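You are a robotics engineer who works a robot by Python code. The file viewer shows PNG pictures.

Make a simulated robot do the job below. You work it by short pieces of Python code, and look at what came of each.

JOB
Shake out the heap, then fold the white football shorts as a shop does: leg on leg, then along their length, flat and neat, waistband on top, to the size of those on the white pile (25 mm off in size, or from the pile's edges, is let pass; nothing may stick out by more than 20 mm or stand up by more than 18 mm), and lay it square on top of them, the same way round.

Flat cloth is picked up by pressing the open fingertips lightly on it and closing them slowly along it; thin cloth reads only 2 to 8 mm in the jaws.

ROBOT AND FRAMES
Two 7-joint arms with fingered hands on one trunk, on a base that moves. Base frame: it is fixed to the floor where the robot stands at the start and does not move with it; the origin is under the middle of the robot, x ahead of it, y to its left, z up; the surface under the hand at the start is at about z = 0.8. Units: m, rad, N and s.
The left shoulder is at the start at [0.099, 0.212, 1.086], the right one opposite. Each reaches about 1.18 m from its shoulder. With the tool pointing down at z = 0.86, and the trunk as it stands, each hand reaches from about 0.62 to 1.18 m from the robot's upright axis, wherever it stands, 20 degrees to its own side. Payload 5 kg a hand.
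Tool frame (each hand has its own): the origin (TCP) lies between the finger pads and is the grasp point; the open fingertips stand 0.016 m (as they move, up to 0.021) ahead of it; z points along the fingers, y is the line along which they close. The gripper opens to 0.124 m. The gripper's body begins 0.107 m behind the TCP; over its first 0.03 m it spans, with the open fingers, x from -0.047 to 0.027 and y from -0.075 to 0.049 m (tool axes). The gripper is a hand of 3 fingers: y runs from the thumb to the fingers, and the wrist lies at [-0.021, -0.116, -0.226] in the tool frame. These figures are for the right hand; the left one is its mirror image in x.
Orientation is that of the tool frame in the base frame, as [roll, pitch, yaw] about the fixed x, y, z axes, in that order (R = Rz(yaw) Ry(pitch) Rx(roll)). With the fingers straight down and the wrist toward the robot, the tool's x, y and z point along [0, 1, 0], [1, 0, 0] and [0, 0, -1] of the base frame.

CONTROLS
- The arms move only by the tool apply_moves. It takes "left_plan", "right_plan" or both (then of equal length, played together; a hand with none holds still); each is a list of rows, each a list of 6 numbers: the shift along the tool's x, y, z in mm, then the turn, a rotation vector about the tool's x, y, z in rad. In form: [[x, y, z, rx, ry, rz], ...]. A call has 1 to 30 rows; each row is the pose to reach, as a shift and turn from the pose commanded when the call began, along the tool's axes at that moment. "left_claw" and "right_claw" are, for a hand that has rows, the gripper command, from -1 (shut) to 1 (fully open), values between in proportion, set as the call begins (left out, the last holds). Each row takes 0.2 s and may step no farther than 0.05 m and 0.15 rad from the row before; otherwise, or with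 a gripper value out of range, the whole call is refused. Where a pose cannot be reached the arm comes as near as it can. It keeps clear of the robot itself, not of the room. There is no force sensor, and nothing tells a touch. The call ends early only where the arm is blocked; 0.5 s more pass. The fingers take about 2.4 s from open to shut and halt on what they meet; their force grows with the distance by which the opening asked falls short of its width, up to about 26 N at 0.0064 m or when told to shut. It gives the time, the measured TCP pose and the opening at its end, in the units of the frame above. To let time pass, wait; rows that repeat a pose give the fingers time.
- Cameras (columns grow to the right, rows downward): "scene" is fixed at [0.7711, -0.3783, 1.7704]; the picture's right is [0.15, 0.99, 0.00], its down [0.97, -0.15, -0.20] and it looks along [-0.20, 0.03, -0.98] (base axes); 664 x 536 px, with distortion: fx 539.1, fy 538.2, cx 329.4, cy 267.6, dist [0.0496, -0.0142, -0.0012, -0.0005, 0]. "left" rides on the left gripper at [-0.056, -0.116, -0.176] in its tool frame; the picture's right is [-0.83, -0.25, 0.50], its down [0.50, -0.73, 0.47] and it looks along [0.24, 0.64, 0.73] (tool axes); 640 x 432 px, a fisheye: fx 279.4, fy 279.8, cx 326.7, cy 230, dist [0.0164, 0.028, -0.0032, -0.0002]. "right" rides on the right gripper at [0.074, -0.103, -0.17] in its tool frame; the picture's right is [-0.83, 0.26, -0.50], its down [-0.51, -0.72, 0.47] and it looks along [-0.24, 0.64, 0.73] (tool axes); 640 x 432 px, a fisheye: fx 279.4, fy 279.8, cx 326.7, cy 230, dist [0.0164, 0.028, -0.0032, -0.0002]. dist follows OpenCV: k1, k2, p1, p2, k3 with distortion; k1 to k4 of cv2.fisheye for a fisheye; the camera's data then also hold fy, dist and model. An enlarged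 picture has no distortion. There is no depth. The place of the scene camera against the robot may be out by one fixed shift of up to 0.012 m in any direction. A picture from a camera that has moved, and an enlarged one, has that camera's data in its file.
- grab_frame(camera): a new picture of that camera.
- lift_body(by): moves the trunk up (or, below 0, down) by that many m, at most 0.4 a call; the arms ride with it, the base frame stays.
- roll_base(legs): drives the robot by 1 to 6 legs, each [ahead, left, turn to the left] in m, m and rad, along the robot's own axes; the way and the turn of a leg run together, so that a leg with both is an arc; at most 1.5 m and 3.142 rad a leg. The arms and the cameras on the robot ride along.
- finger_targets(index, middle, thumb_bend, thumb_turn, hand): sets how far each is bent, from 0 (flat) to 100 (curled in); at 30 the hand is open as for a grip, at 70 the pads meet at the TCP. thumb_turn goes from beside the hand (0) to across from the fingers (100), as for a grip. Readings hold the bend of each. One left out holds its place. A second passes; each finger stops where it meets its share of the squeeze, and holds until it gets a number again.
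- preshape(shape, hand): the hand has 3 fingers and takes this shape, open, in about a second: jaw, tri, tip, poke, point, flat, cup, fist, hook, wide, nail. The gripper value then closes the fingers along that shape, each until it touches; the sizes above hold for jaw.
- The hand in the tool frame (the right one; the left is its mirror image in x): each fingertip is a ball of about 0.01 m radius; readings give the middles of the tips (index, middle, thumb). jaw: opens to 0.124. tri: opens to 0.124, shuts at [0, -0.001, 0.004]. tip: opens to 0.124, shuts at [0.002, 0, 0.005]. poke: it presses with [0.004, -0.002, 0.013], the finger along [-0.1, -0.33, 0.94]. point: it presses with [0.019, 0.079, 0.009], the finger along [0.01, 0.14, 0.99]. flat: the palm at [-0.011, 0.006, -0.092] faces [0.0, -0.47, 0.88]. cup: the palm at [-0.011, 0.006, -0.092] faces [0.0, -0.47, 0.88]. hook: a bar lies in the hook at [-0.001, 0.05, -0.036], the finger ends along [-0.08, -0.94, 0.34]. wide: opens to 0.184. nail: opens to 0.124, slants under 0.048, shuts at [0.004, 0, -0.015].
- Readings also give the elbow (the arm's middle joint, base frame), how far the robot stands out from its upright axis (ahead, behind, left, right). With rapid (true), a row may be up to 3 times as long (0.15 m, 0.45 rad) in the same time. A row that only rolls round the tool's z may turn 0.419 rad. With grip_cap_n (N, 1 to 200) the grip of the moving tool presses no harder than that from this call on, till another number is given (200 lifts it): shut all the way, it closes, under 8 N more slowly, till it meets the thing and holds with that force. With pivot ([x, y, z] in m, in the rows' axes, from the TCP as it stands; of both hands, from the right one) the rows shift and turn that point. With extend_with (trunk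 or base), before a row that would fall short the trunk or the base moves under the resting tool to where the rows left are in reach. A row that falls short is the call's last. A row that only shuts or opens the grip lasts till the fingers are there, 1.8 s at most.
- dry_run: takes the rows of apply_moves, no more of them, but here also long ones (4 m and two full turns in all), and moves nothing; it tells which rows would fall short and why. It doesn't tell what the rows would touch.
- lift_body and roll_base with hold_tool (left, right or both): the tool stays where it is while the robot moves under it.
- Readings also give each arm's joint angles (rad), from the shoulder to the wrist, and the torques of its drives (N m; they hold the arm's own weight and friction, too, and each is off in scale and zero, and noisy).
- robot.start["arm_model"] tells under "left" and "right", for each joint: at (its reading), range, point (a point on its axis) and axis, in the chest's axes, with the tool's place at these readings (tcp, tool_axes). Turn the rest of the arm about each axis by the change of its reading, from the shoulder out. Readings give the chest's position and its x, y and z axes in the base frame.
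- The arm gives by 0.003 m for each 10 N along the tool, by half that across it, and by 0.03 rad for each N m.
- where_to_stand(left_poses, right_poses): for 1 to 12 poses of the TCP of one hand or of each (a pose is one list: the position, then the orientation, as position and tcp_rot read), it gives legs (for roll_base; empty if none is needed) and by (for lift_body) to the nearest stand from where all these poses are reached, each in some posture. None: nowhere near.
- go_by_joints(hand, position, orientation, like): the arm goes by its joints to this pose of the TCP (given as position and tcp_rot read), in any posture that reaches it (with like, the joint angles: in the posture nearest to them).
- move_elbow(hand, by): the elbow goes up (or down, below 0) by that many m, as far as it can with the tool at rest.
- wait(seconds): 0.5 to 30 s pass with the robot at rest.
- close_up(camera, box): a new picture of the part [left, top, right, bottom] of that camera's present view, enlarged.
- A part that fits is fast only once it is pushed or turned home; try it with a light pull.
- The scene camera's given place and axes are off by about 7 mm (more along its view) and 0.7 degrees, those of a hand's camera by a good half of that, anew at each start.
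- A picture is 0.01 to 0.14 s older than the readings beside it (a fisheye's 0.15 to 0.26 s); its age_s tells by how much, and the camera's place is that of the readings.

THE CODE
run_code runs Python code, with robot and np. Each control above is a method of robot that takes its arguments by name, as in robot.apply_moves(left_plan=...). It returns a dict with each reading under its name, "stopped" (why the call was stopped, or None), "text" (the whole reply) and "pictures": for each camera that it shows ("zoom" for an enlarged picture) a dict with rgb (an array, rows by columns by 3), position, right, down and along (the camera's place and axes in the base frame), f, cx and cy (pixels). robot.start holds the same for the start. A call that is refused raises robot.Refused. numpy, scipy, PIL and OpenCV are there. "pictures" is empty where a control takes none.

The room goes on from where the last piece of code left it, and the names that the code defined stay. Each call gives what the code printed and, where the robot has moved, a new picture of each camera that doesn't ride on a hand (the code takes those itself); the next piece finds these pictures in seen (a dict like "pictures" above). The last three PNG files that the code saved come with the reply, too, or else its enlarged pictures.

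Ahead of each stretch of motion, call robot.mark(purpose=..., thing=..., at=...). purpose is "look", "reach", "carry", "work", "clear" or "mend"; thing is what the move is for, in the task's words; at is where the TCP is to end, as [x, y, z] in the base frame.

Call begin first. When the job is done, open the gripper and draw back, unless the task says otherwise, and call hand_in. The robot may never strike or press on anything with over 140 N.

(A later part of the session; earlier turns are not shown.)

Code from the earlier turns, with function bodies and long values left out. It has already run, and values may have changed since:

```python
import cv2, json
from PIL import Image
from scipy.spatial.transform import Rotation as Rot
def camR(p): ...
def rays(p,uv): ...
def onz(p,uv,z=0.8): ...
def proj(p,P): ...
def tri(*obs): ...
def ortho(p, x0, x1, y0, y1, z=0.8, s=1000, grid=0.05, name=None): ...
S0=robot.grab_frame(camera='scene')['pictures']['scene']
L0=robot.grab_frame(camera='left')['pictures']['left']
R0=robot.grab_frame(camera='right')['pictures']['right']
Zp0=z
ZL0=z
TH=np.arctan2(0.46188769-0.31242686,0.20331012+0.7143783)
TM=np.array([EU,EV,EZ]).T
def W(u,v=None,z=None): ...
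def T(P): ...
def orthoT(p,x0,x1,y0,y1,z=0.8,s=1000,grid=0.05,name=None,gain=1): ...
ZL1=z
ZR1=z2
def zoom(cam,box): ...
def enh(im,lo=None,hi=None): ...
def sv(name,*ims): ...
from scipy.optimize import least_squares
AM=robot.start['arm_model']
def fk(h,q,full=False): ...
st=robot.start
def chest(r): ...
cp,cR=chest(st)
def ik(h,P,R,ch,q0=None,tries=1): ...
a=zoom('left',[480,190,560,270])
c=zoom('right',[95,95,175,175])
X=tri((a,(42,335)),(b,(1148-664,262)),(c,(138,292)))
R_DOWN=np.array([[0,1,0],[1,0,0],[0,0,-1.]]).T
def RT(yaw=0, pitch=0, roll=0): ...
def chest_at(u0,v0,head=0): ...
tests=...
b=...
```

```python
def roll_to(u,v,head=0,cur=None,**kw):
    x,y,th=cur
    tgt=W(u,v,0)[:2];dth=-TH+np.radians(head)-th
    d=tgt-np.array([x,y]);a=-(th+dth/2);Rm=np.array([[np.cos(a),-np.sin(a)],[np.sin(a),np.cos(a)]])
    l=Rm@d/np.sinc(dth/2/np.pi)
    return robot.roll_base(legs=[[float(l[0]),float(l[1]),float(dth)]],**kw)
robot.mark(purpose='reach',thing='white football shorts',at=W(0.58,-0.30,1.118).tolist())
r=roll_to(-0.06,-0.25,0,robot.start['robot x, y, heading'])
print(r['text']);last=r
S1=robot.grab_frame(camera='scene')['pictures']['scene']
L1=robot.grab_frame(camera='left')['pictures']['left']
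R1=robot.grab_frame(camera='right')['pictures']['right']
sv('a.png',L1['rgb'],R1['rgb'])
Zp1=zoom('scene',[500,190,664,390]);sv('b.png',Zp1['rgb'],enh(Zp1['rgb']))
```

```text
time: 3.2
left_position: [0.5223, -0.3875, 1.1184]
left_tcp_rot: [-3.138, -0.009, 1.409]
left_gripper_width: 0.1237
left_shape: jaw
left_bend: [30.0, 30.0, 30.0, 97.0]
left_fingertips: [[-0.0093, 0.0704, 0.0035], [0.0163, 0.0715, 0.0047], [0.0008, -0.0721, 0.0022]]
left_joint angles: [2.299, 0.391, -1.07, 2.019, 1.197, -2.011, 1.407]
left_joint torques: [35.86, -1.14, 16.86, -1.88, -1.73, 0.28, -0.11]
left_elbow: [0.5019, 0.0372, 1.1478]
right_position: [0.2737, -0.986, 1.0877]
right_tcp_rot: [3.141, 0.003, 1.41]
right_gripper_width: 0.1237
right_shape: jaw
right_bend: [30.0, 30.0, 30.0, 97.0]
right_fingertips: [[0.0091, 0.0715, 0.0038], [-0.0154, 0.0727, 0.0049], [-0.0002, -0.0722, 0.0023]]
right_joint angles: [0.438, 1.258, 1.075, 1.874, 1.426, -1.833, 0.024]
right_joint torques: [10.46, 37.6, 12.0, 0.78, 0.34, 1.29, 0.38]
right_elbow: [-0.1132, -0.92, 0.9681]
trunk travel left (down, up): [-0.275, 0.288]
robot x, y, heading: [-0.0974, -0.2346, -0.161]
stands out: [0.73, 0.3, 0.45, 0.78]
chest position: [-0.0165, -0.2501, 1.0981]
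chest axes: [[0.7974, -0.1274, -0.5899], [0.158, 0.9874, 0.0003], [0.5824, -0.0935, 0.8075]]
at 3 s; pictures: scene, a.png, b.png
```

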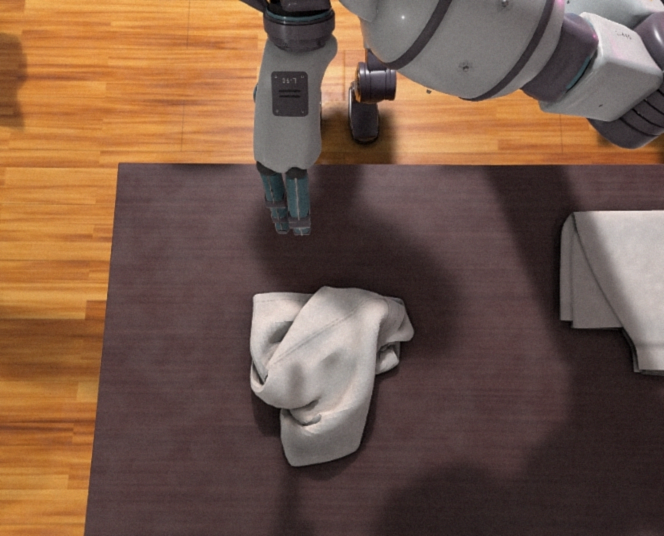

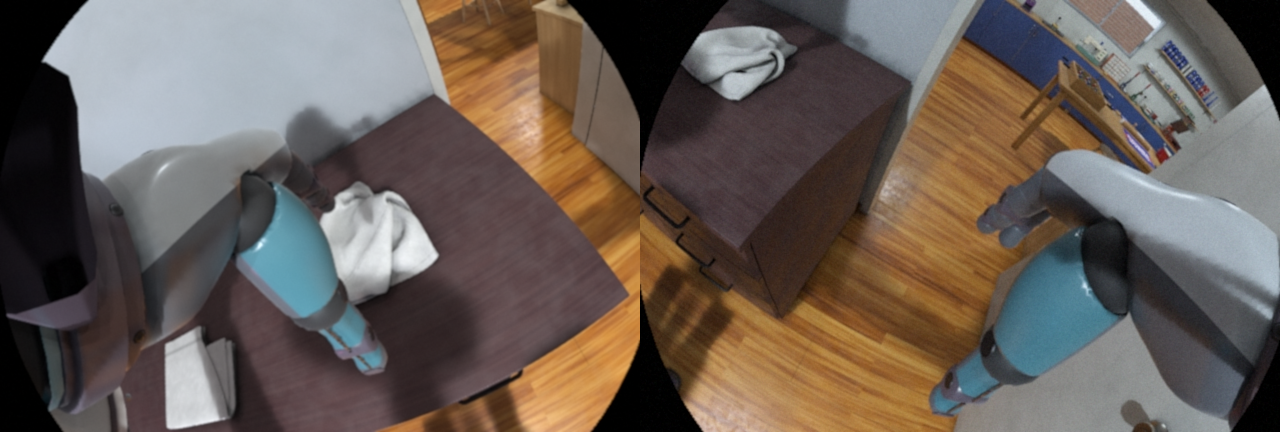

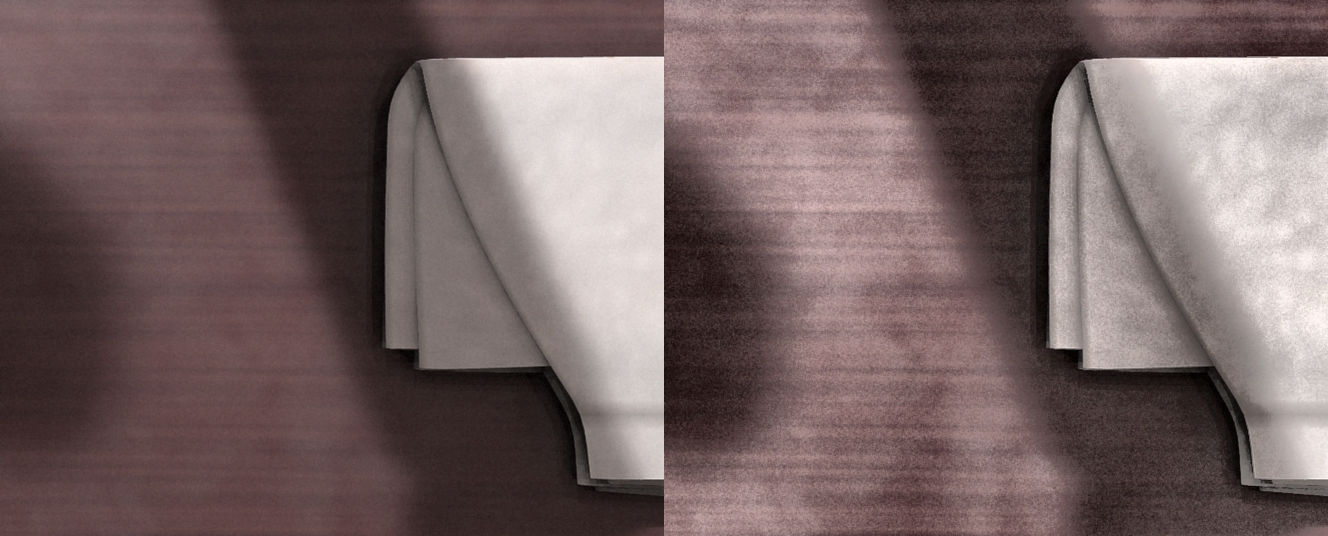

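```python
A0,B0,C0=a,b,c
ZL2=zoom('left',[145,315,262,432])
ZL3=zoom('left',[560,255,640,335]);ZL4=zoom('left',[395,215,475,295]);ZL5=zoom('left',[395,55,475,135])
ZR3=zoom('right',[60,205,140,285]);ZR4=zoom('right',[55,60,135,140]);ZR5=zoom('right',[230,40,310,120])
ZS3=zoom('scene',[70,120,181,210]);ZS4=zoom('scene',[200,250,311,340]);ZS6=zoom('scene',[235,160,346,250])
sv('a.png',ZL2['rgb'],ZS6['rgb'])
def half(z): return cv2.resize(z['rgb'],None,fx=0.5,fy=0.5,interpolation=cv2.INTER_AREA)
print([z['rgb'].shape for z in [ZL2,ZL3,ZL4,ZL5,ZR3,ZR4,ZR5,ZS3,ZS4]])
Image.fromarray(np.vstack([np.hstack([half(z) for z in [ZL3,ZL4,ZL5]]),np.hstack([half(z) for z in [ZR3,ZR4,ZR5]])])).save('b.png')
sv('c.png',ZS3['rgb'],ZS4['rgb'])
```

```text
[(640, 640, 3), (640, 640, 3), (640, 640, 3), (640, 640, 3), (640, 640, 3), (640, 640, 3), (640, 640, 3), (536, 664, 3), (536, 664, 3)]
at 3 s; pictures: a.png, b.png, c.png
```

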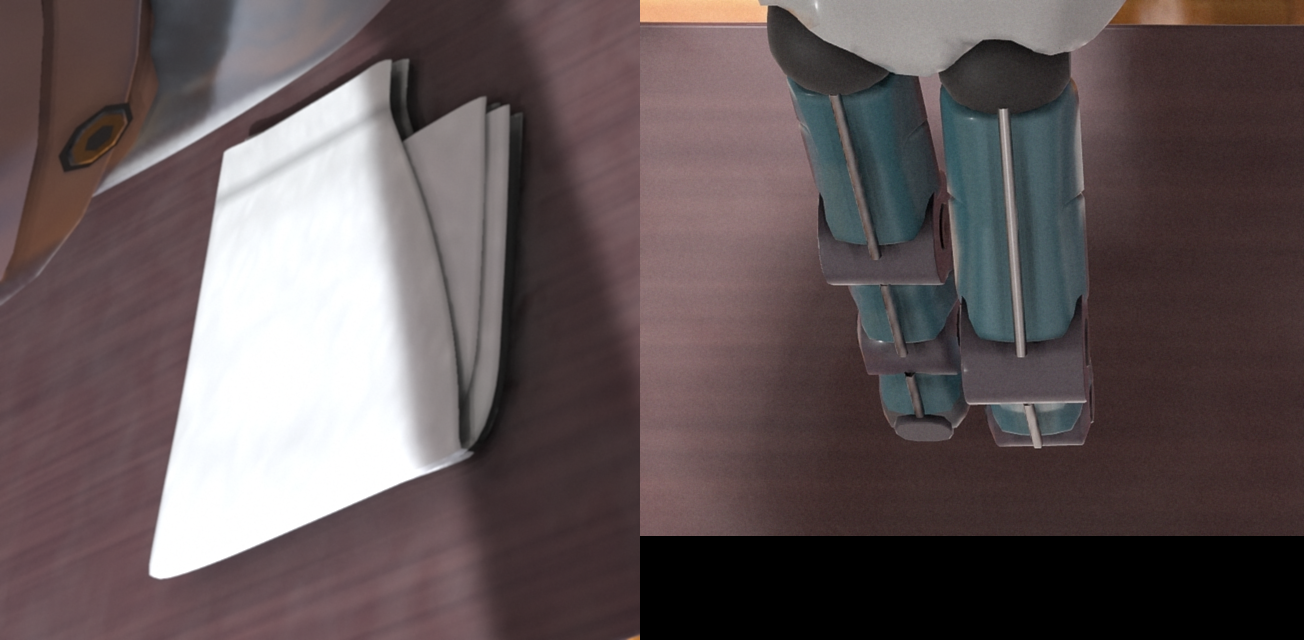

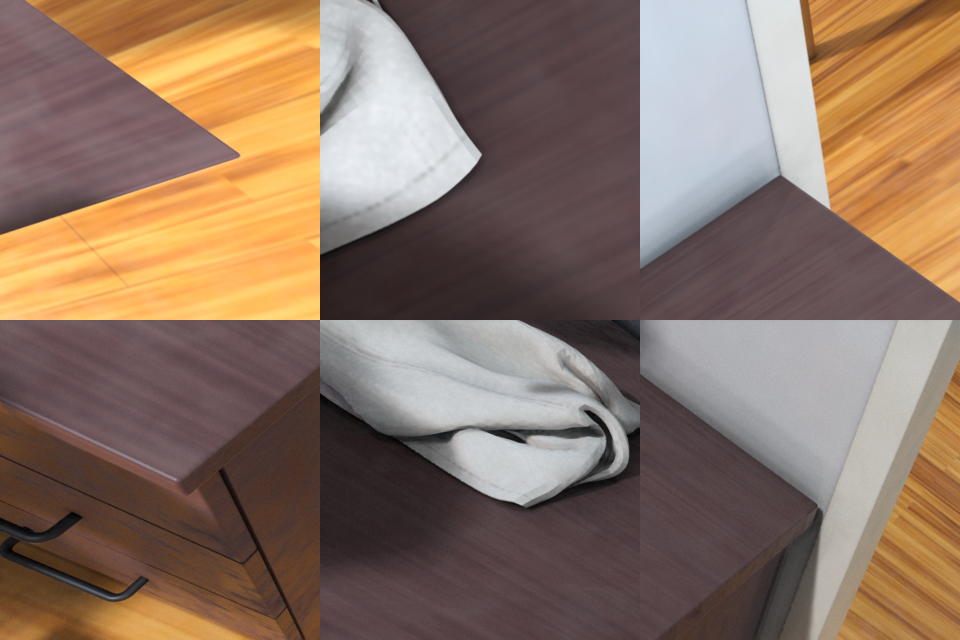

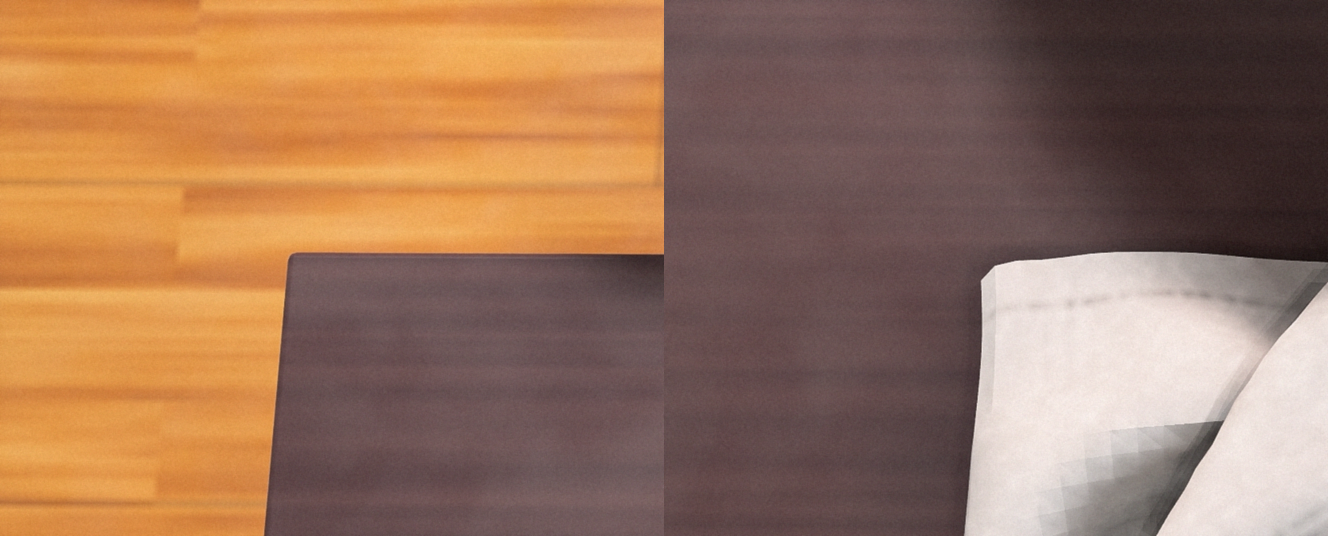

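```python
OBS=[] # (point, cam, viewid, picture, uv, sigma_px)
def ob(n,cam,vid,p,uv,s=2): OBS.append((n,cam,vid,p,np.array(uv,float),s))
ob('tNR','scene','S',ZS3,(289,253),3);ob('tNR','left','L1',ZL3,(482,311),4);ob('tNR','right','R1',ZR3,(364,322),8)
ob('tFR','left','L1',ZL5,(280,352),5);ob('tFR','right','R1',ZR5,(354,366),6);ob('tFR','left','L0',ZL1,(445,312),4)
ob('hem','scene','S',ZS4,(317,280),4);ob('hem','left','L1',ZL4,(324,312),4);ob('hem','right','R1',ZR4,(412,373),4);ob('hem','left','L0',ZL1,(507,533),3);ob('hem','right','R0',ZR1,(446,524),3)
ob('hem2','scene','S',B0,(421,77),5);ob('hem2','left','L0',A0,(195,497),6);ob('hem2','right','R0',C0,(110,347),4)
ob('wb','scene','S',B0,(434,115),4);ob('wb','left','L0',A0,(195,441),4)
ob('wT','scene','S',B0,(331,75),8);ob('wT','left','L0',A0,(330,385),8)
ob('pWR','scene','S',Zp1,(590,479),2);ob('pWR','left','L1',ZL2,(391,60),2)
ob('pH1','scene','S',Zp1,(419,369),2);ob('pH1','left','L1',ZL2,(486,97),2);ob('pH1','left','L0',ZL0,(447,110),2)
ob('pH2','scene','S',Zp1,(386,348),2);ob('pH2','left','L1',ZL2,(509,105),2);ob('pH2','left','L0',ZL0,(477,120),2)
ob('pWL','left','L1',ZL2,(224,152),2);ob('pWL','left','L0',ZL0,(133,134),2)
ob('pFL','left','L1',ZL2,(150,574),6);ob('pFL','left','L0',ZL0,(112,506),6)
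ob('pFR','left','L1',ZL2,(466,451),6);ob('pFR','left','L0',ZL0,(489,452),6);ob('pFR','scene','S',Zp1,(423,60),5)
def pose(r,h): return np.array(r[h+'_position']),Rot.from_euler('xyz',r[h+'_tcp_rot']).as_matrix()
def tips(r,h):
    P,R=pose(r,h);return P+np.array(r[h+'_fingertips'])@R.T
KNOWN={}
KNOWN['li1']=(tips(last,'left')[0],0.004);ob('li1','scene','S',ZS6,(283,392),10)
KNOWN['lm1']=(tips(last,'left')[1],0.004);ob('lm1','scene','S',ZS6,(400,400),12)
KNOWN['li0']=(tips(robot.start,'left')[0],0.004);ob('li0','scene','S',Zp0,(484,222),8)
KNOWN['ri0']=(tips(robot.start,'right')[0],0.004);ob('ri0','scene','S',S0,(73,236),2.5)
KNOWN['rt0']=(tips(robot.start,'right')[2],0.004);ob('rt0','scene','S',S0,(59,130),2.5)
KNOWN['lt0']=(tips(robot.start,'left')[2],0.004);ob('lt0','scene','S',S0,(574,157),2.5)
ONT=['tNR','tFR']
CAL={c:np.zeros(6) for c in ['scene','left','right']}
def fix(p,cam,d=None,dv=None):
    d=CAL[cam] if d is None else d
    if dv is not None: d=d+dv
    R=camR(p);Rn=R@Rot.from_rotvec(d[3:]).as_matrix();q=dict(p)
    q['position']=np.array(p['position'])+R@d[:3];q['right'],q['down'],q['along']=Rn.T;return q
def bundle():
    names=sorted({o[0] for o in OBS});vids=sorted({o[2] for o in OBS if o[1]!='scene'})
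    X0=[]
    for n in names:
        X0.append(KNOWN[n][0] if n in KNOWN else tri(*[(o[3],o[4]) for o in OBS if o[0]==n])[0])
    x0=np.r_[np.zeros(18+6*len(vids)),0.8,np.ravel(X0)]
    def un(x):
        C={c:x[6*i:6*i+6] for i,c in enumerate(['scene','left','right'])}
        V={v:x[18+6*i:24+6*i] for i,v in enumerate(vids)};k=18+6*len(vids)
        return C,V,x[k],dict(zip(names,x[k+1:].reshape(-1,3)))
    def f(x):
        C,V,zt,X=un(x);res=[]
        for n,cam,vid,p,uv,s in OBS: res+=list((proj(fix(p,cam,C[cam],V.get(vid)),X[n])[0]-uv)/s)
        res+=list(C['scene']/np.array([.008,.008,.012,.009,.009,.009]))
        for c in ['left','right']: res+=list(C[c]/np.array([.003,.003,.004,.005,.005,.005]))
        for v in vids: res+=list(V[v]/np.array([.002,.002,.002,.003,.003,.003]))
        for n in names:
            if n in KNOWN: res+=list((X[n]-KNOWN[n][0])/KNOWN[n][1])
            if n in ONT: res.append((X[n][2]-zt)/0.001)
        res.append((zt-0.8)/0.01)
        return np.array(res)
    s=least_squares(f,x0,x_scale=0.01);C,V,zt,X=un(s.x)
    for c in C: CAL[c]=C[c].copy();print(c,np.round(C[c][:3]*1000,1),np.round(np.degrees(C[c][3:]),2))
    print('table',zt,'cost',s.cost)
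    for n in names: print(n,np.round(T(X[n]),4),[np.round(np.linalg.norm(s.fun[2*i:2*i+2]),1).item() for i,o in enumerate(OBS) if o[0]==n])
    return X,V
XB,VB=bundle()
```

```text
Traceback (most recent call last):
  File "code9", line 59, in <module>
    XB,VB=bundle()
          ~~~~~~^^
  File "code9", line 37, in bundle
    X0.append(KNOWN[n][0] if n in KNOWN else tri(*[(o[3],o[4]) for o in OBS if o[0]==n])[0])
                                             ~~~^^^^^^^^^^^^^^^^^^^^^^^^^^^^^^^^^^^^^^^^
  File "code2", line 31, in tri
    d=rays(p,[uv])[0];o=np.array(p['position']);M=np.eye(3)-np.outer(d,d);A+=M;b+=M@o;L.append((o,M))
      ~~~~^^^^^^^^
  File "code2", line 6, in rays
    K=np.array([[p['f'],0,p['cx']],[0,p.get('fy',p['f']),p['cy']],[0,0,1]])
                 ~^^^^^
TypeError: tuple indices must be integers or slices, not str
at 3 s; pictures: none, as the robot has not moved
```

```python
B0=zoom('scene',[340,285,430,385])
OBS=[(o[0],o[1],o[2],B0 if isinstance(o[3],tuple) else o[3],o[4],o[5]) for o in OBS]
print(type(A0),type(C0))
XB,VB=bundle()
```

```text
<class 'dict'> <class 'dict'>
scene [ 0.2  8.2 26.5] [-0.57 -0.31  0.42]
left [-0.  -1.2 -2.6] [ 0.03  0.12 -0.25]
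right [-2.7 -1.7  0.4] [-0.02 -0.28  0.05]
table 0.7948499776237008 cost 16.12989186271001
hem [ 0.6941 -0.3906  0.8026] [0.8, 0.3, 0.5, 0.6, 0.9]
hem2 [ 0.6978 -0.1286  0.8076] [1.1, 1.3, 0.4]
li0 [0.707  0.0571 1.116 ] [0.6]
li1 [ 0.6496 -0.3105  1.1144] [0.4]
lm1 [ 0.6507 -0.2861  1.1134] [0.6]
lt0 [0.5641 0.0422 1.117 ] [0.2]
pFL [0.5499 0.4455 0.8293] [0.0, 0.1]
pFR [0.5449 0.1709 0.8236] [0.4, 0.3, 0.7]
pH1 [0.7452 0.1552 0.8213] [0.3, 0.2, 0.2]
pH2 [0.732  0.1361 0.819 ] [0.1, 0.1, 0.1]
pWL [0.8169 0.4499 0.8268] [0.1, 0.1]
pWR [0.8131 0.2532 0.8252] [0.0, 0.0]
ri0 [ 0.6571 -0.5743  1.0845] [0.3]
rt0 [ 0.5165 -0.6049  1.0857] [0.2]
tFR [ 1.1419 -0.6521  0.7949] [0.3, 0.7, 0.5]
tNR [ 0.4411 -0.648   0.7947] [0.4, 0.2, 0.7]
wT [ 0.7032 -0.1623  0.8505] [0.7, 0.5]
wb [ 0.7101 -0.1307  0.8265] [1.9, 1.5]
at 3 s; pictures: 041_zoom.png
```

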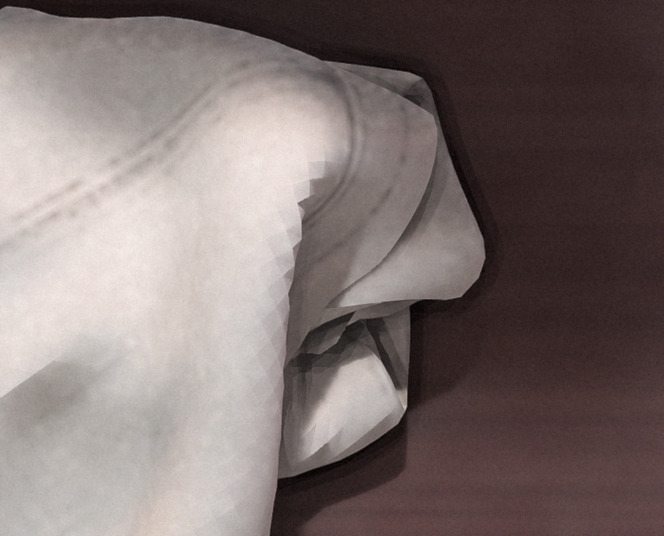

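```python
from scipy.spatial.transform import Slerp, RotationSpline
from scipy.interpolate import CubicSpline, PchipInterpolator
ZT=0.795
CMD={h:pose(last,h) for h in ['left','right']}
def resync(h=None):
    for k in (['left','right'] if h is None else [h]): CMD[k]=pose(last,k)
def dense(h,wps,n=400):
    Ps=np.array([CMD[h][0]]+[w[0] for w in wps]);Rs=Rot.from_matrix([CMD[h][1]]+[w[1] for w in wps])
    d=np.maximum(np.linalg.norm(np.diff(Ps,axis=0),axis=1),(Rs[1:]*Rs[:-1].inv()).magnitude()/3)+1e-6
    return Ps,Rs,d
def paths(left=None,right=None,step=0.04,astep=0.13,n=None,ease=True):
    hs={h:w for h,w in (('left',left),('right',right)) if w}
    D={h:dense(h,w) for h,w in hs.items()}
    if len(hs)==2 and len(left)==len(right):
        d=np.maximum(D['left'][2],D['right'][2]);D={h:(D[h][0],D[h][1],d) for h in D}
    F={}
    for h,(Ps,Rs,d) in D.items():
        t=np.r_[0,np.cumsum(d)];t/=t[-1];F[h]=(PchipInterpolator(t,Ps),Slerp(t,Rs))
    N=n or 1
    while True:
        s=np.arange(N+1)/N
        if ease and N>3: s=0.6*s+0.4*(s*s*(3-2*s))
        s=np.clip(s,0,1);out={};ok=True
        for h,(fp,fr) in F.items():
            P=fp(s);R=fr(s);out[h]=list(zip(P[1:],R.as_matrix()[1:]))
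            if np.linalg.norm(np.diff(P,axis=0),axis=1).max()>step or (R[1:]*R[:-1].inv()).magnitude().max()>astep: ok=False
        if ok: return out
        N+=1
def rows(h,ps):
    P0,R0=CMD[h]
    return [[float(x) for x in np.r_[R0.T@(P-P0)*1000,Rot.from_matrix(R0.T@R).as_rotvec()]] for P,R in ps]
def dry(pl):
    N=len(next(iter(pl.values())));idx=list(range(N)) if N<=30 else list(np.linspace(0,N-1,30).round().astype(int))
    print(N,'rows:',robot.dry_run(**{h+'_plan':rows(h,[ps[i] for i in idx]) for h,ps in pl.items()})['text'])
def show(r=None):
    r=r or last
    for h in ['left','right']:
        P,R=pose(r,h);print(h,'uvz',np.round(T(P),4),'cmd err mm',np.round(T(P-CMD[h][0])*1000,1),'deg',round(np.degrees(Rot.from_matrix(R@CMD[h][1].T).magnitude()),1),'w',r[h+'_gripper_width'],r[h+'_bend'],'q',r[h+'_joint angles'],'elb',np.round(T(r[h+'_elbow']),2))
    print('t',r['time'],'stopped',r['stopped'],'chest',np.round(T(r['chest position']),3))
def play(pl,lc=None,rc=None,quiet=False,**kw):
    global last
    N=len(next(iter(pl.values())));k=int(np.ceil(N/30));sz=int(np.ceil(N/k))
    for i in range(0,N,sz):
        a={h+'_plan':rows(h,ps[i:i+sz]) for h,ps in pl.items()}
        if i==0:
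            if lc is not None:a['left_claw']=float(lc)
            if rc is not None:a['right_claw']=float(rc)
        last=robot.apply_moves(**a,**kw)
        for h,ps in pl.items(): CMD[h]=ps[i:i+sz][-1]
        if last['stopped']:
            print('STOPPED',last['text']);break
    if not quiet: show()
    return last
def claw(w): return 2*w/0.124-1
def pic(c): return fix(robot.grab_frame(camera=c)['pictures'][c],c)
def zp(c,box): return fix(zoom(c,box),c)
def zat(c,P,half=55):
    p=robot.grab_frame(camera=c)['pictures'][c];u=proj(fix(p,c),P)[0];H,Wd=p['rgb'].shape[:2]
    hx=half*(664/536 if c=='scene' else 1)
    x=np.clip(u[0],hx,Wd-hx);y=np.clip(u[1],half,H-half)
    return zp(c,[x-hx,y-half,x+hx,y+half])
pl=paths(left=[(W(0.70,-0.155,0.93),RT(0,0))],right=[(W(0.50,-0.62,1.03),RT(20,10))])
dry(pl)
```

```text
10 rows: every row is in reach
left fingertips at the last pose, as now bent (base frame): [[0.735, -0.286, 0.926], [0.74, -0.261, 0.925], [0.595, -0.254, 0.928]]
right fingertips at the last pose, as now bent (base frame): [[0.462, -0.67, 1.038], [0.468, -0.694, 1.037], [0.325, -0.705, 1.015]]
at 3 s; pictures: scene
```

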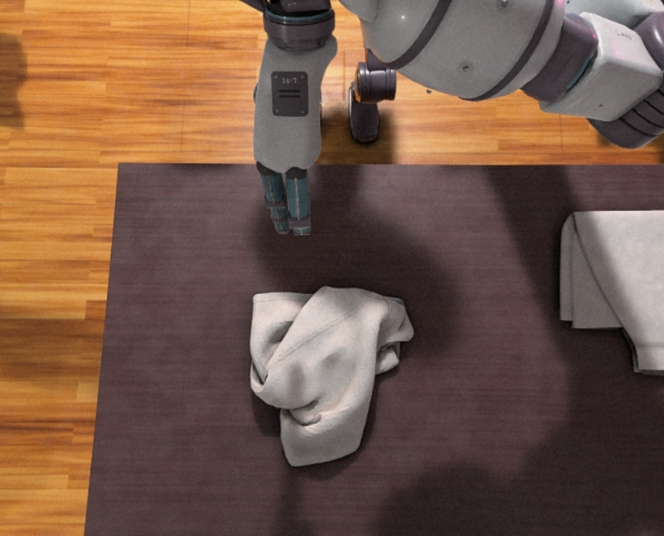

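```python
robot.mark(purpose='reach',thing='waistband of the white football shorts',at=W(0.70,-0.155,0.93).tolist())
play(pl,lc=claw(0.09))
L2=pic('left');R2=pic('right')
ZA=zat('left',W(0.72,-0.15,0.83),70);ZB=zat('right',W(0.72,-0.18,0.84),50)
sv('a.png',L2['rgb'],R2['rgb']);sv('b.png',enh(ZA['rgb']),enh(ZB['rgb']))
print(last['left_fingertips'])
```

```text
left uvz [ 0.6999 -0.155   0.9305] cmd err mm [-0.1 -0.   0.5] deg 0.2 w 0.0896 [41.0, 41.0, 41.0, 99.0] q [2.138, 0.754, -1.34, 2.004, 1.0, -1.532, 1.194] elb [0.41 0.27 1.07]
right uvz [ 0.5011 -0.6194  1.0305] cmd err mm [1.1 0.6 0.5] deg 0.1 w 0.1237 [30.0, 30.0, 30.0, 97.0] q [0.463, 1.4, 0.672, 2.347, 1.497, -1.283, 0.384] elb [ 0.06 -0.94  1.02]
t 6.3 stopped None chest [ 0.024 -0.249  1.099]
[[-0.0083, 0.055, 0.0053], [0.0155, 0.0547, 0.0051], [0.0004, -0.0559, 0.0044]]
at 6 s; pictures: scene, a.png, b.png
```

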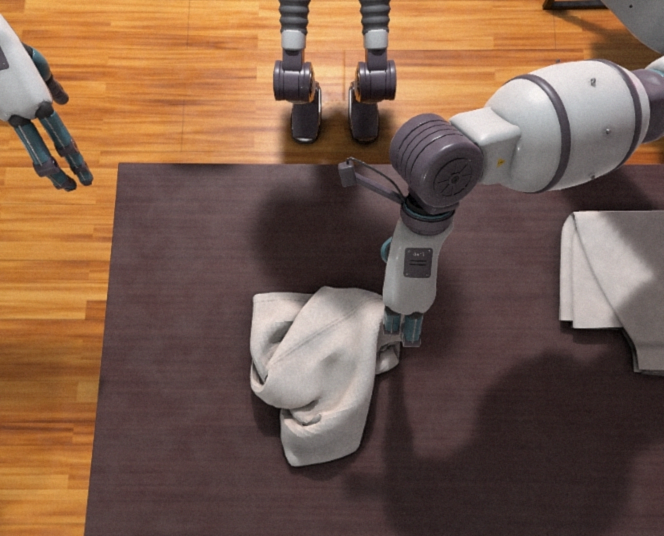

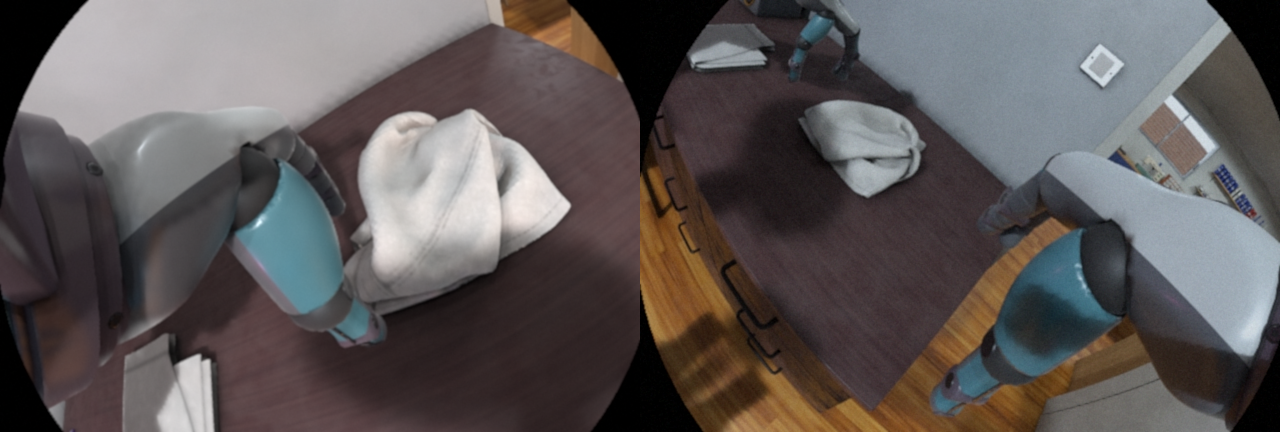

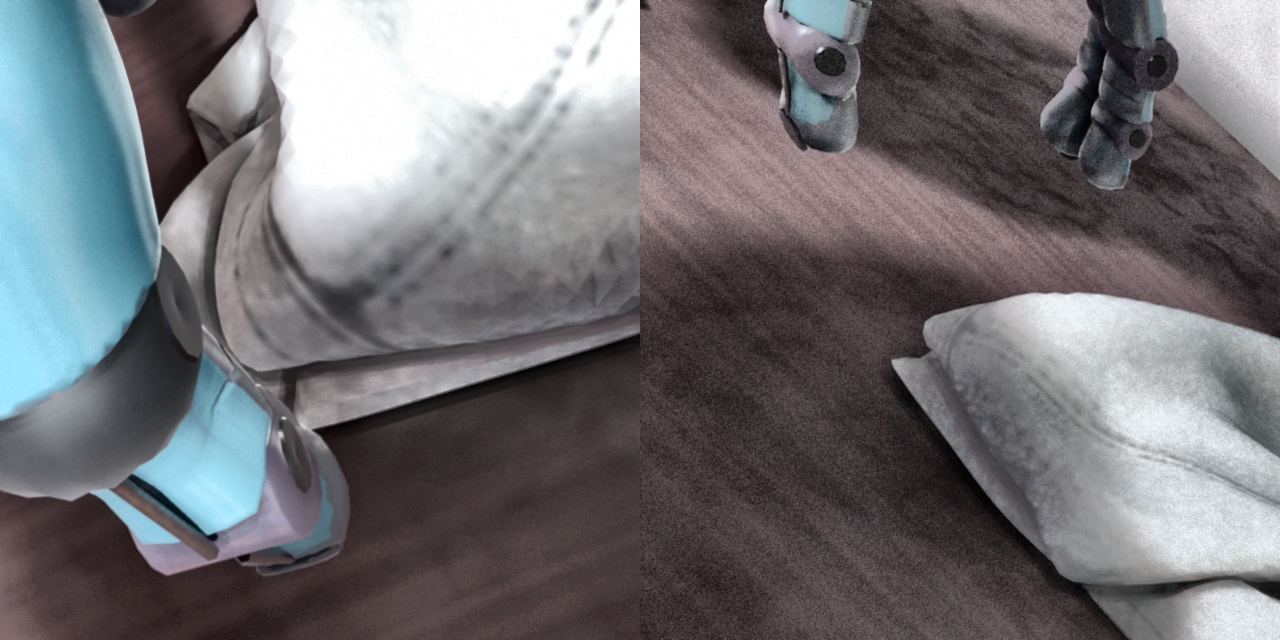

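```python
fB0=fix(B0,'scene');fA0=fix(A0,'left',dv=VB['L0'])
for o in [[(ZA,(345,300)),(fB0,(331,75)),(fA0,(330,385))],[(ZA,(345,300)),(fA0,(330,385)),(ZB,(330,330))],[(ZA,(258,370)),(fB0,(434,115)),(fA0,(195,441))],[(ZA,(188,104)),(fA0,(53,218)),(fB0,(406,412))]]:
    X,e=tri(*o);print(np.round(T(X),4),np.round(e,4))
print(proj(ZB,tips(last,'left')))
im=orthoT(fB0,0.65,0.85,-0.28,-0.08,z=0.835,s=3000,grid=0.02);sv('a.png',enh(im))
```

```text
[ 0.703  -0.1632  0.8493] [0.0009 0.0011 0.0017]
[ 0.7061 -0.1639  0.8471] [0.0021 0.0014 0.0033]
[ 0.71   -0.1306  0.8233] [0.0015 0.0025 0.0019]
[ 0.805  -0.1376  0.8114] [0.0009 0.0011 0.0007]
[[449.79976461 171.76100076]
 [412.25422081 135.59537337]
 [168.79776584 124.91944718]]
at 6 s; pictures: a.png
```

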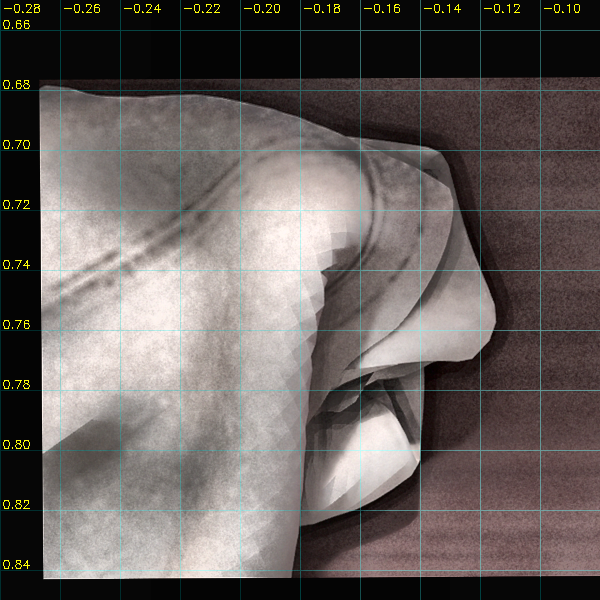

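```python
G=W(0.718,-0.160,0.836)
robot.mark(purpose='reach',thing='waistband of the white football shorts',at=G.tolist())
play(paths(left=[(G,RT(0,0))],step=0.025))
def hold(n=1,hands=('left',)): return {h:[CMD[h]]*n for h in hands}
play(hold(1),lc=-1)
if last['left_gripper_width']>0.012: play(hold(1),lc=-1)
ZA=zat('left',G,70);ZB=zat('right',G,40)
sv('b.png',enh(ZA['rgb']),enh(ZB['rgb']))
```

```text
left uvz [ 0.7185 -0.1597  0.8359] cmd err mm [ 0.5  0.3 -0.1] deg 0.2 w 0.0896 [41.0, 41.0, 41.0, 99.0] q [2.026, 0.738, -1.408, 1.96, 0.864, -1.426, 1.216] elb [0.41 0.26 1.03]
right uvz [ 0.5009 -0.6194  1.0306] cmd err mm [0.9 0.6 0.6] deg 0.1 w 0.1237 [30.0, 30.0, 30.0, 97.0] q [0.464, 1.4, 0.672, 2.347, 1.499, -1.285, 0.384] elb [ 0.06 -0.94  1.02]
t 7.9 stopped None chest [ 0.024 -0.249  1.098]
left uvz [ 0.7188 -0.1597  0.836 ] cmd err mm [0.8 0.3 0. ] deg 0.3 w 0.0384 [59.0, 59.0, 56.0, 100.0] q [2.026, 0.738, -1.408, 1.96, 0.864, -1.426, 1.216] elb [0.41 0.26 1.03]
right uvz [ 0.5011 -0.6194  1.0304] cmd err mm [1.1 0.6 0.4] deg 0.1 w 0.1237 [30.0, 30.0, 30.0, 97.0] q [0.464, 1.4, 0.672, 2.347, 1.499, -1.285, 0.384] elb [ 0.06 -0.94  1.02]
t 10.0 stopped None chest [ 0.024 -0.249  1.098]
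left uvz [ 0.7188 -0.1597  0.836 ] cmd err mm [0.8 0.3 0. ] deg 0.2 w 0.0109 [66.0, 67.0, 64.0, 100.0] q [2.026, 0.738, -1.408, 1.96, 0.864, -1.426, 1.216] elb [0.41 0.26 1.03]
right uvz [ 0.5011 -0.6194  1.0304] cmd err mm [1.1 0.6 0.4] deg 0.1 w 0.1237 [30.0, 30.0, 30.0, 97.0] q [0.464, 1.4, 0.672, 2.347, 1.499, -1.285, 0.384] elb [ 0.06 -0.94  1.02]
t 10.8 stopped None chest [ 0.024 -0.249  1.098]
at 12 s; pictures: scene, b.png
```

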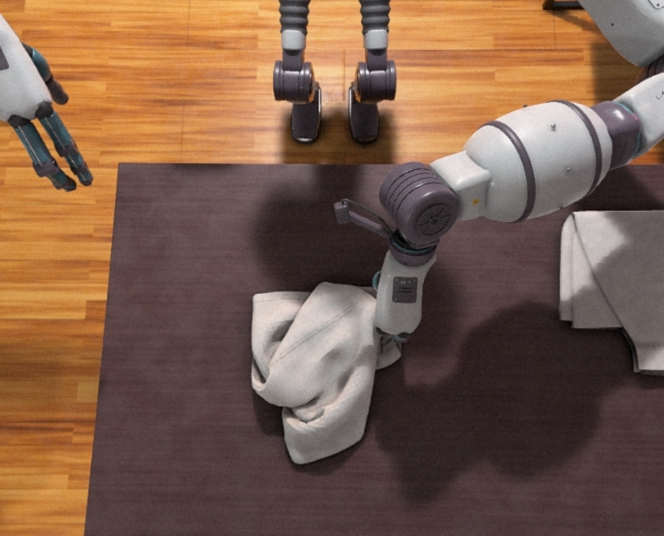

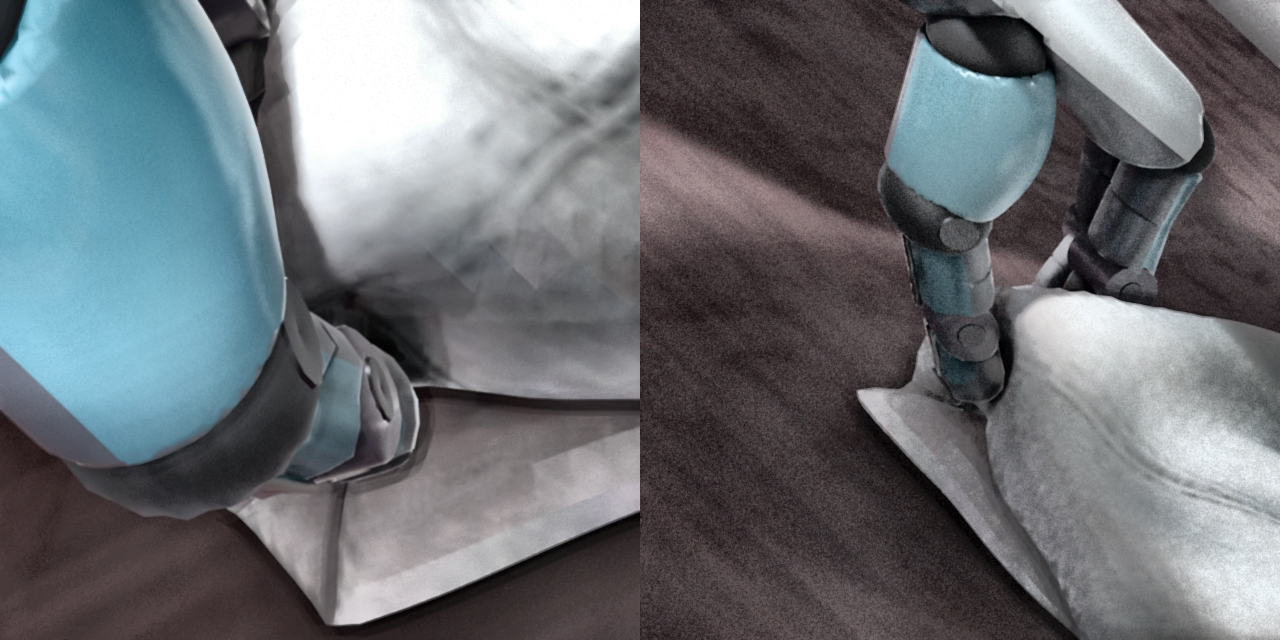

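```python
pl=paths(left=[(W(0.72,-0.17,0.95),RT(0,0)),(W(0.78,-0.22,1.36),RT(-15,45))],step=0.04)
dry(pl)
robot.mark(purpose='work',thing='white football shorts (lift to shake out)',at=W(0.78,-0.22,1.36).tolist())
play(pl)
L3=pic('left');R3=pic('right')
sv('a.png',L3['rgb'],R3['rgb'])
```

```text
16 rows: every row is in reach
left fingertips at the last pose, as now bent (base frame): [[0.738, -0.352, 1.36], [0.747, -0.332, 1.36], [0.727, -0.339, 1.345]]
left uvz [ 0.7804 -0.2203  1.3604] cmd err mm [ 0.4 -0.3  0.4] deg 0.3 w 0.0 [70.0, 71.0, 70.0, 100.0] q [2.471, 0.63, -1.126, 1.794, 0.796, -1.208, 0.937] elb [0.43 0.22 1.21]
right uvz [ 0.5007 -0.6194  1.0301] cmd err mm [0.7 0.6 0.1] deg 0.2 w 0.1237 [30.0, 30.0, 30.0, 97.0] q [0.464, 1.398, 0.674, 2.349, 1.499, -1.286, 0.384] elb [ 0.06 -0.94  1.02]
t 15.7 stopped None chest [ 0.025 -0.249  1.098]
at 16 s; pictures: scene, a.png
```

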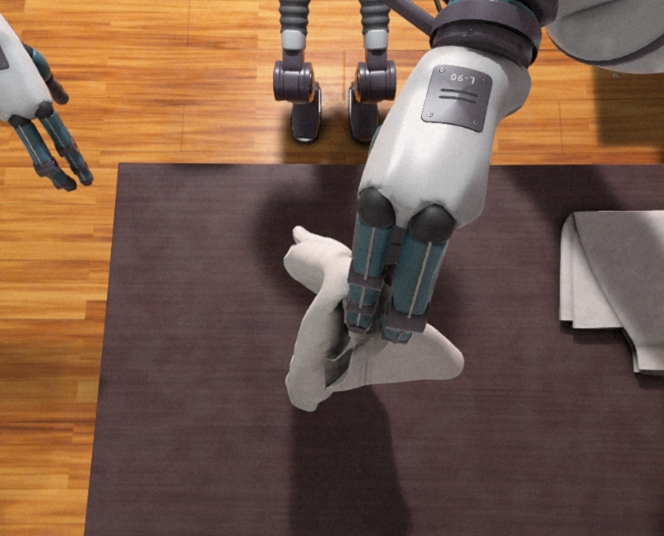

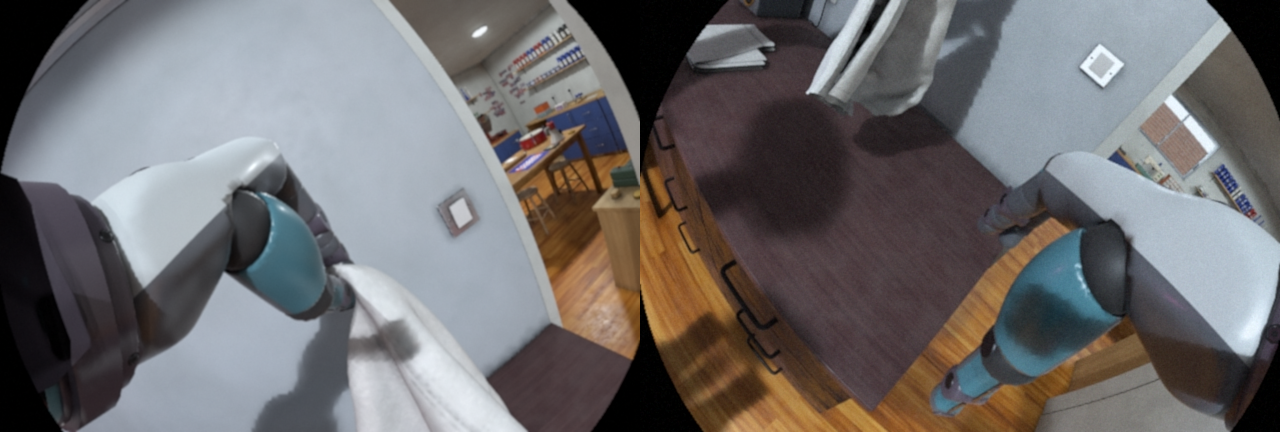

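```python
Z1=zp('scene',[260,215,500,420]);Z2=zp('left',[300,220,520,432]);Z3=zp('right',[140,0,330,140])
sv('a.png',enh(Z1['rgb']),enh(Z2['rgb']));sv('b.png',enh(Z3['rgb']),enh(zp('scene',[290,300,410,410])['rgb']))
```

```text
at 21 s; pictures: a.png, b.png
```

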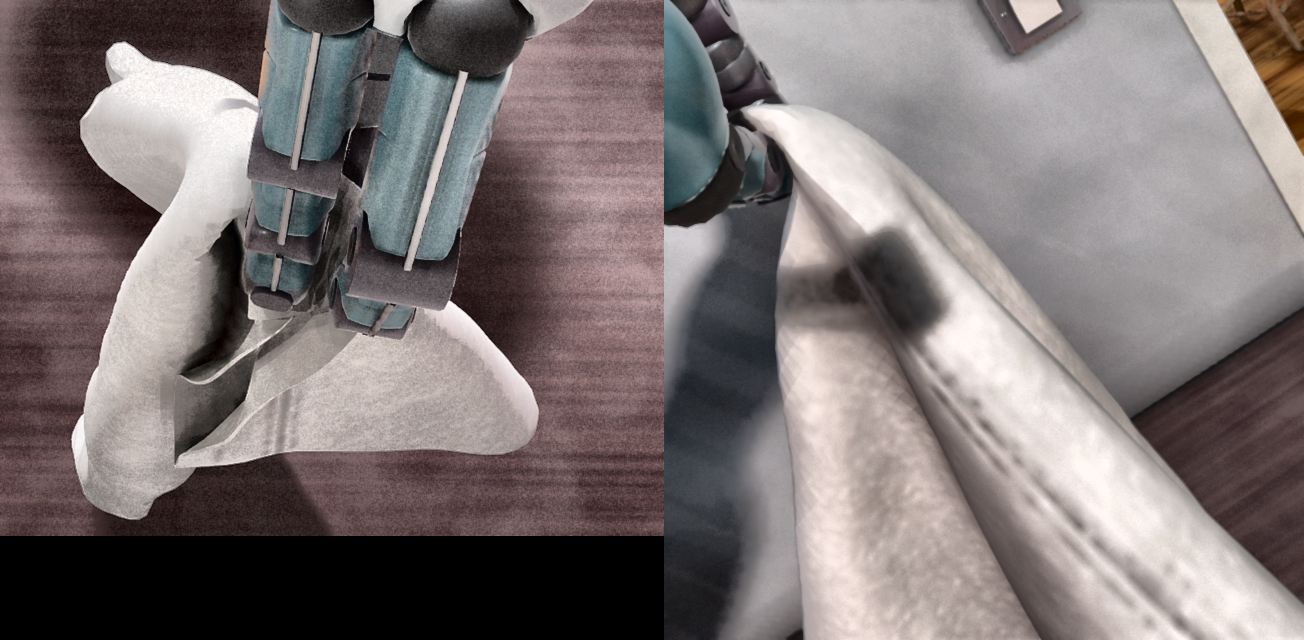

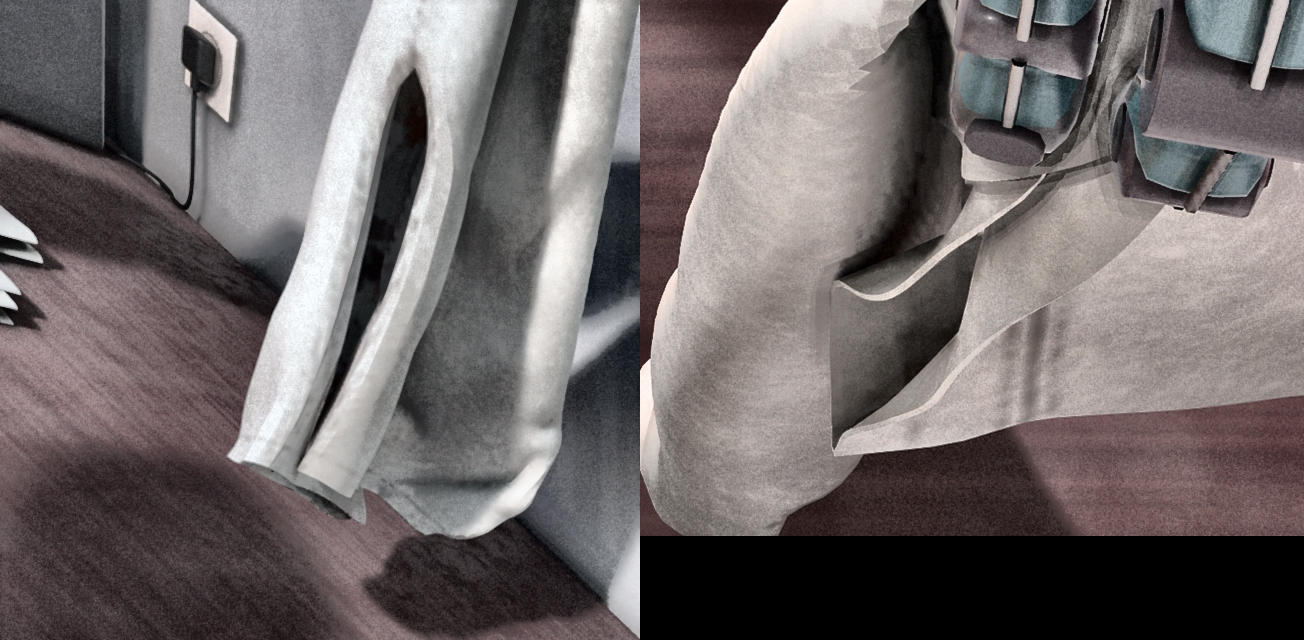

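```python
def campose(h,P,R):
    p0=robot.start;Pp,Rp=pose(p0,h);q=dict(L0 if h=='left' else R0)
    q['position']=P+R@Rp.T@(np.array(q['position'])-Pp)
    q['right'],q['down'],q['along']=(R@Rp.T@camR(q)).T
    return fix(q,h)
pts=W([[0.78,-0.22,1.35],[0.87,-0.25,1.2],[0.72,-0.25,1.15],[0.8,-0.22,0.87]])
for P,o in [((0.62,-0.52,1.15),(60,45)),((0.70,-0.52,1.15),(60,50)),((0.72,-0.52,1.17),(55,55)),((0.75,-0.50,1.17),(65,55))]:
    q=campose('right',W(P),RT(*o));print(P,o,np.round(T(q['position']),2),np.round(proj(q,pts)).tolist())
    dry(paths(right=[(W(P),RT(*o))]))
```

```text
(0.62, -0.52, 1.15) (60, 45) [ 0.46 -0.65  1.2 ] [[352.0, 131.0], [347.0, 220.0], [280.0, 211.0], [237.0, 331.0]]
9 rows: every row is in reach
right fingertips at the last pose, as now bent (base frame): [[0.555, -0.566, 1.197], [0.576, -0.58, 1.197], [0.497, -0.651, 1.097]]
(0.7, -0.52, 1.15) (60, 50) [ 0.54 -0.65  1.18] [[316.0, 120.0], [314.0, 216.0], [235.0, 203.0], [197.0, 341.0]]
10 rows: every row is in reach
right fingertips at the last pose, as now bent (base frame): [[0.632, -0.582, 1.201], [0.652, -0.597, 1.201], [0.579, -0.66, 1.093]]
(0.72, -0.52, 1.17) (55, 55) [ 0.55 -0.64  1.18] [[283.0, 127.0], [281.0, 226.0], [198.0, 213.0], [163.0, 358.0]]
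10 rows: every row is in reach
right fingertips at the last pose, as now bent (base frame): [[0.652, -0.591, 1.225], [0.671, -0.607, 1.225], [0.6, -0.657, 1.109]]
(0.75, -0.5, 1.17) (65, 55) [ 0.6  -0.65  1.18] [[299.0, 134.0], [300.0, 237.0], [210.0, 221.0], [177.0, 371.0]]
11 rows: every row is in reach
right fingertips at the last pose, as now bent (base frame): [[0.678, -0.572, 1.225], [0.699, -0.585, 1.225], [0.638, -0.646, 1.109]]
at 22 s; pictures: scene
```

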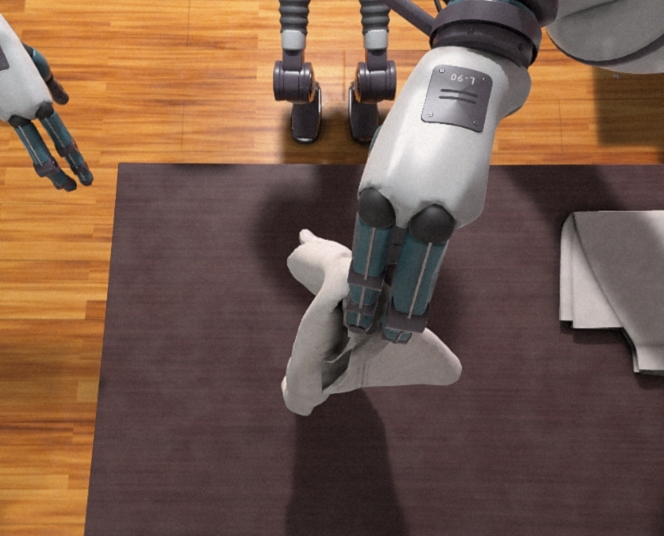

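```python
P=W(0.77,-0.48,1.18)
robot.mark(purpose='reach',thing='waistband corner of the shorts',at=P.tolist())
play(paths(right=[(P,RT(65,55))]))
R4=pic('right');Z4=zp('right',[130,80,370,320]);Z5=zp('scene',[260,215,500,420])
sv('a.png',R4['rgb'],enh(Z5['rgb']));sv('b.png',enh(Z4['rgb']),enh(zp('right',[240,100,360,220])['rgb']))
```

```text
left uvz [ 0.78   -0.2199  1.36  ] cmd err mm [-0.   0.1 -0. ] deg 0.1 w 0.0 [70.0, 71.0, 70.0, 100.0] q [2.468, 0.632, -1.124, 1.798, 0.791, -1.206, 0.942] elb [0.43 0.22 1.21]
right uvz [ 0.7711 -0.4796  1.1783] cmd err mm [ 1.1  0.4 -1.7] deg 0.4 w 0.1237 [30.0, 30.0, 30.0, 97.0] q [-0.941, 2.033, 1.847, 1.567, 2.852, -0.703, -1.176] elb [ 0.29 -0.87  1.1 ]
t 26.3 stopped None chest [ 0.024 -0.249  1.098]
at 27 s; pictures: scene, a.png, b.png
```

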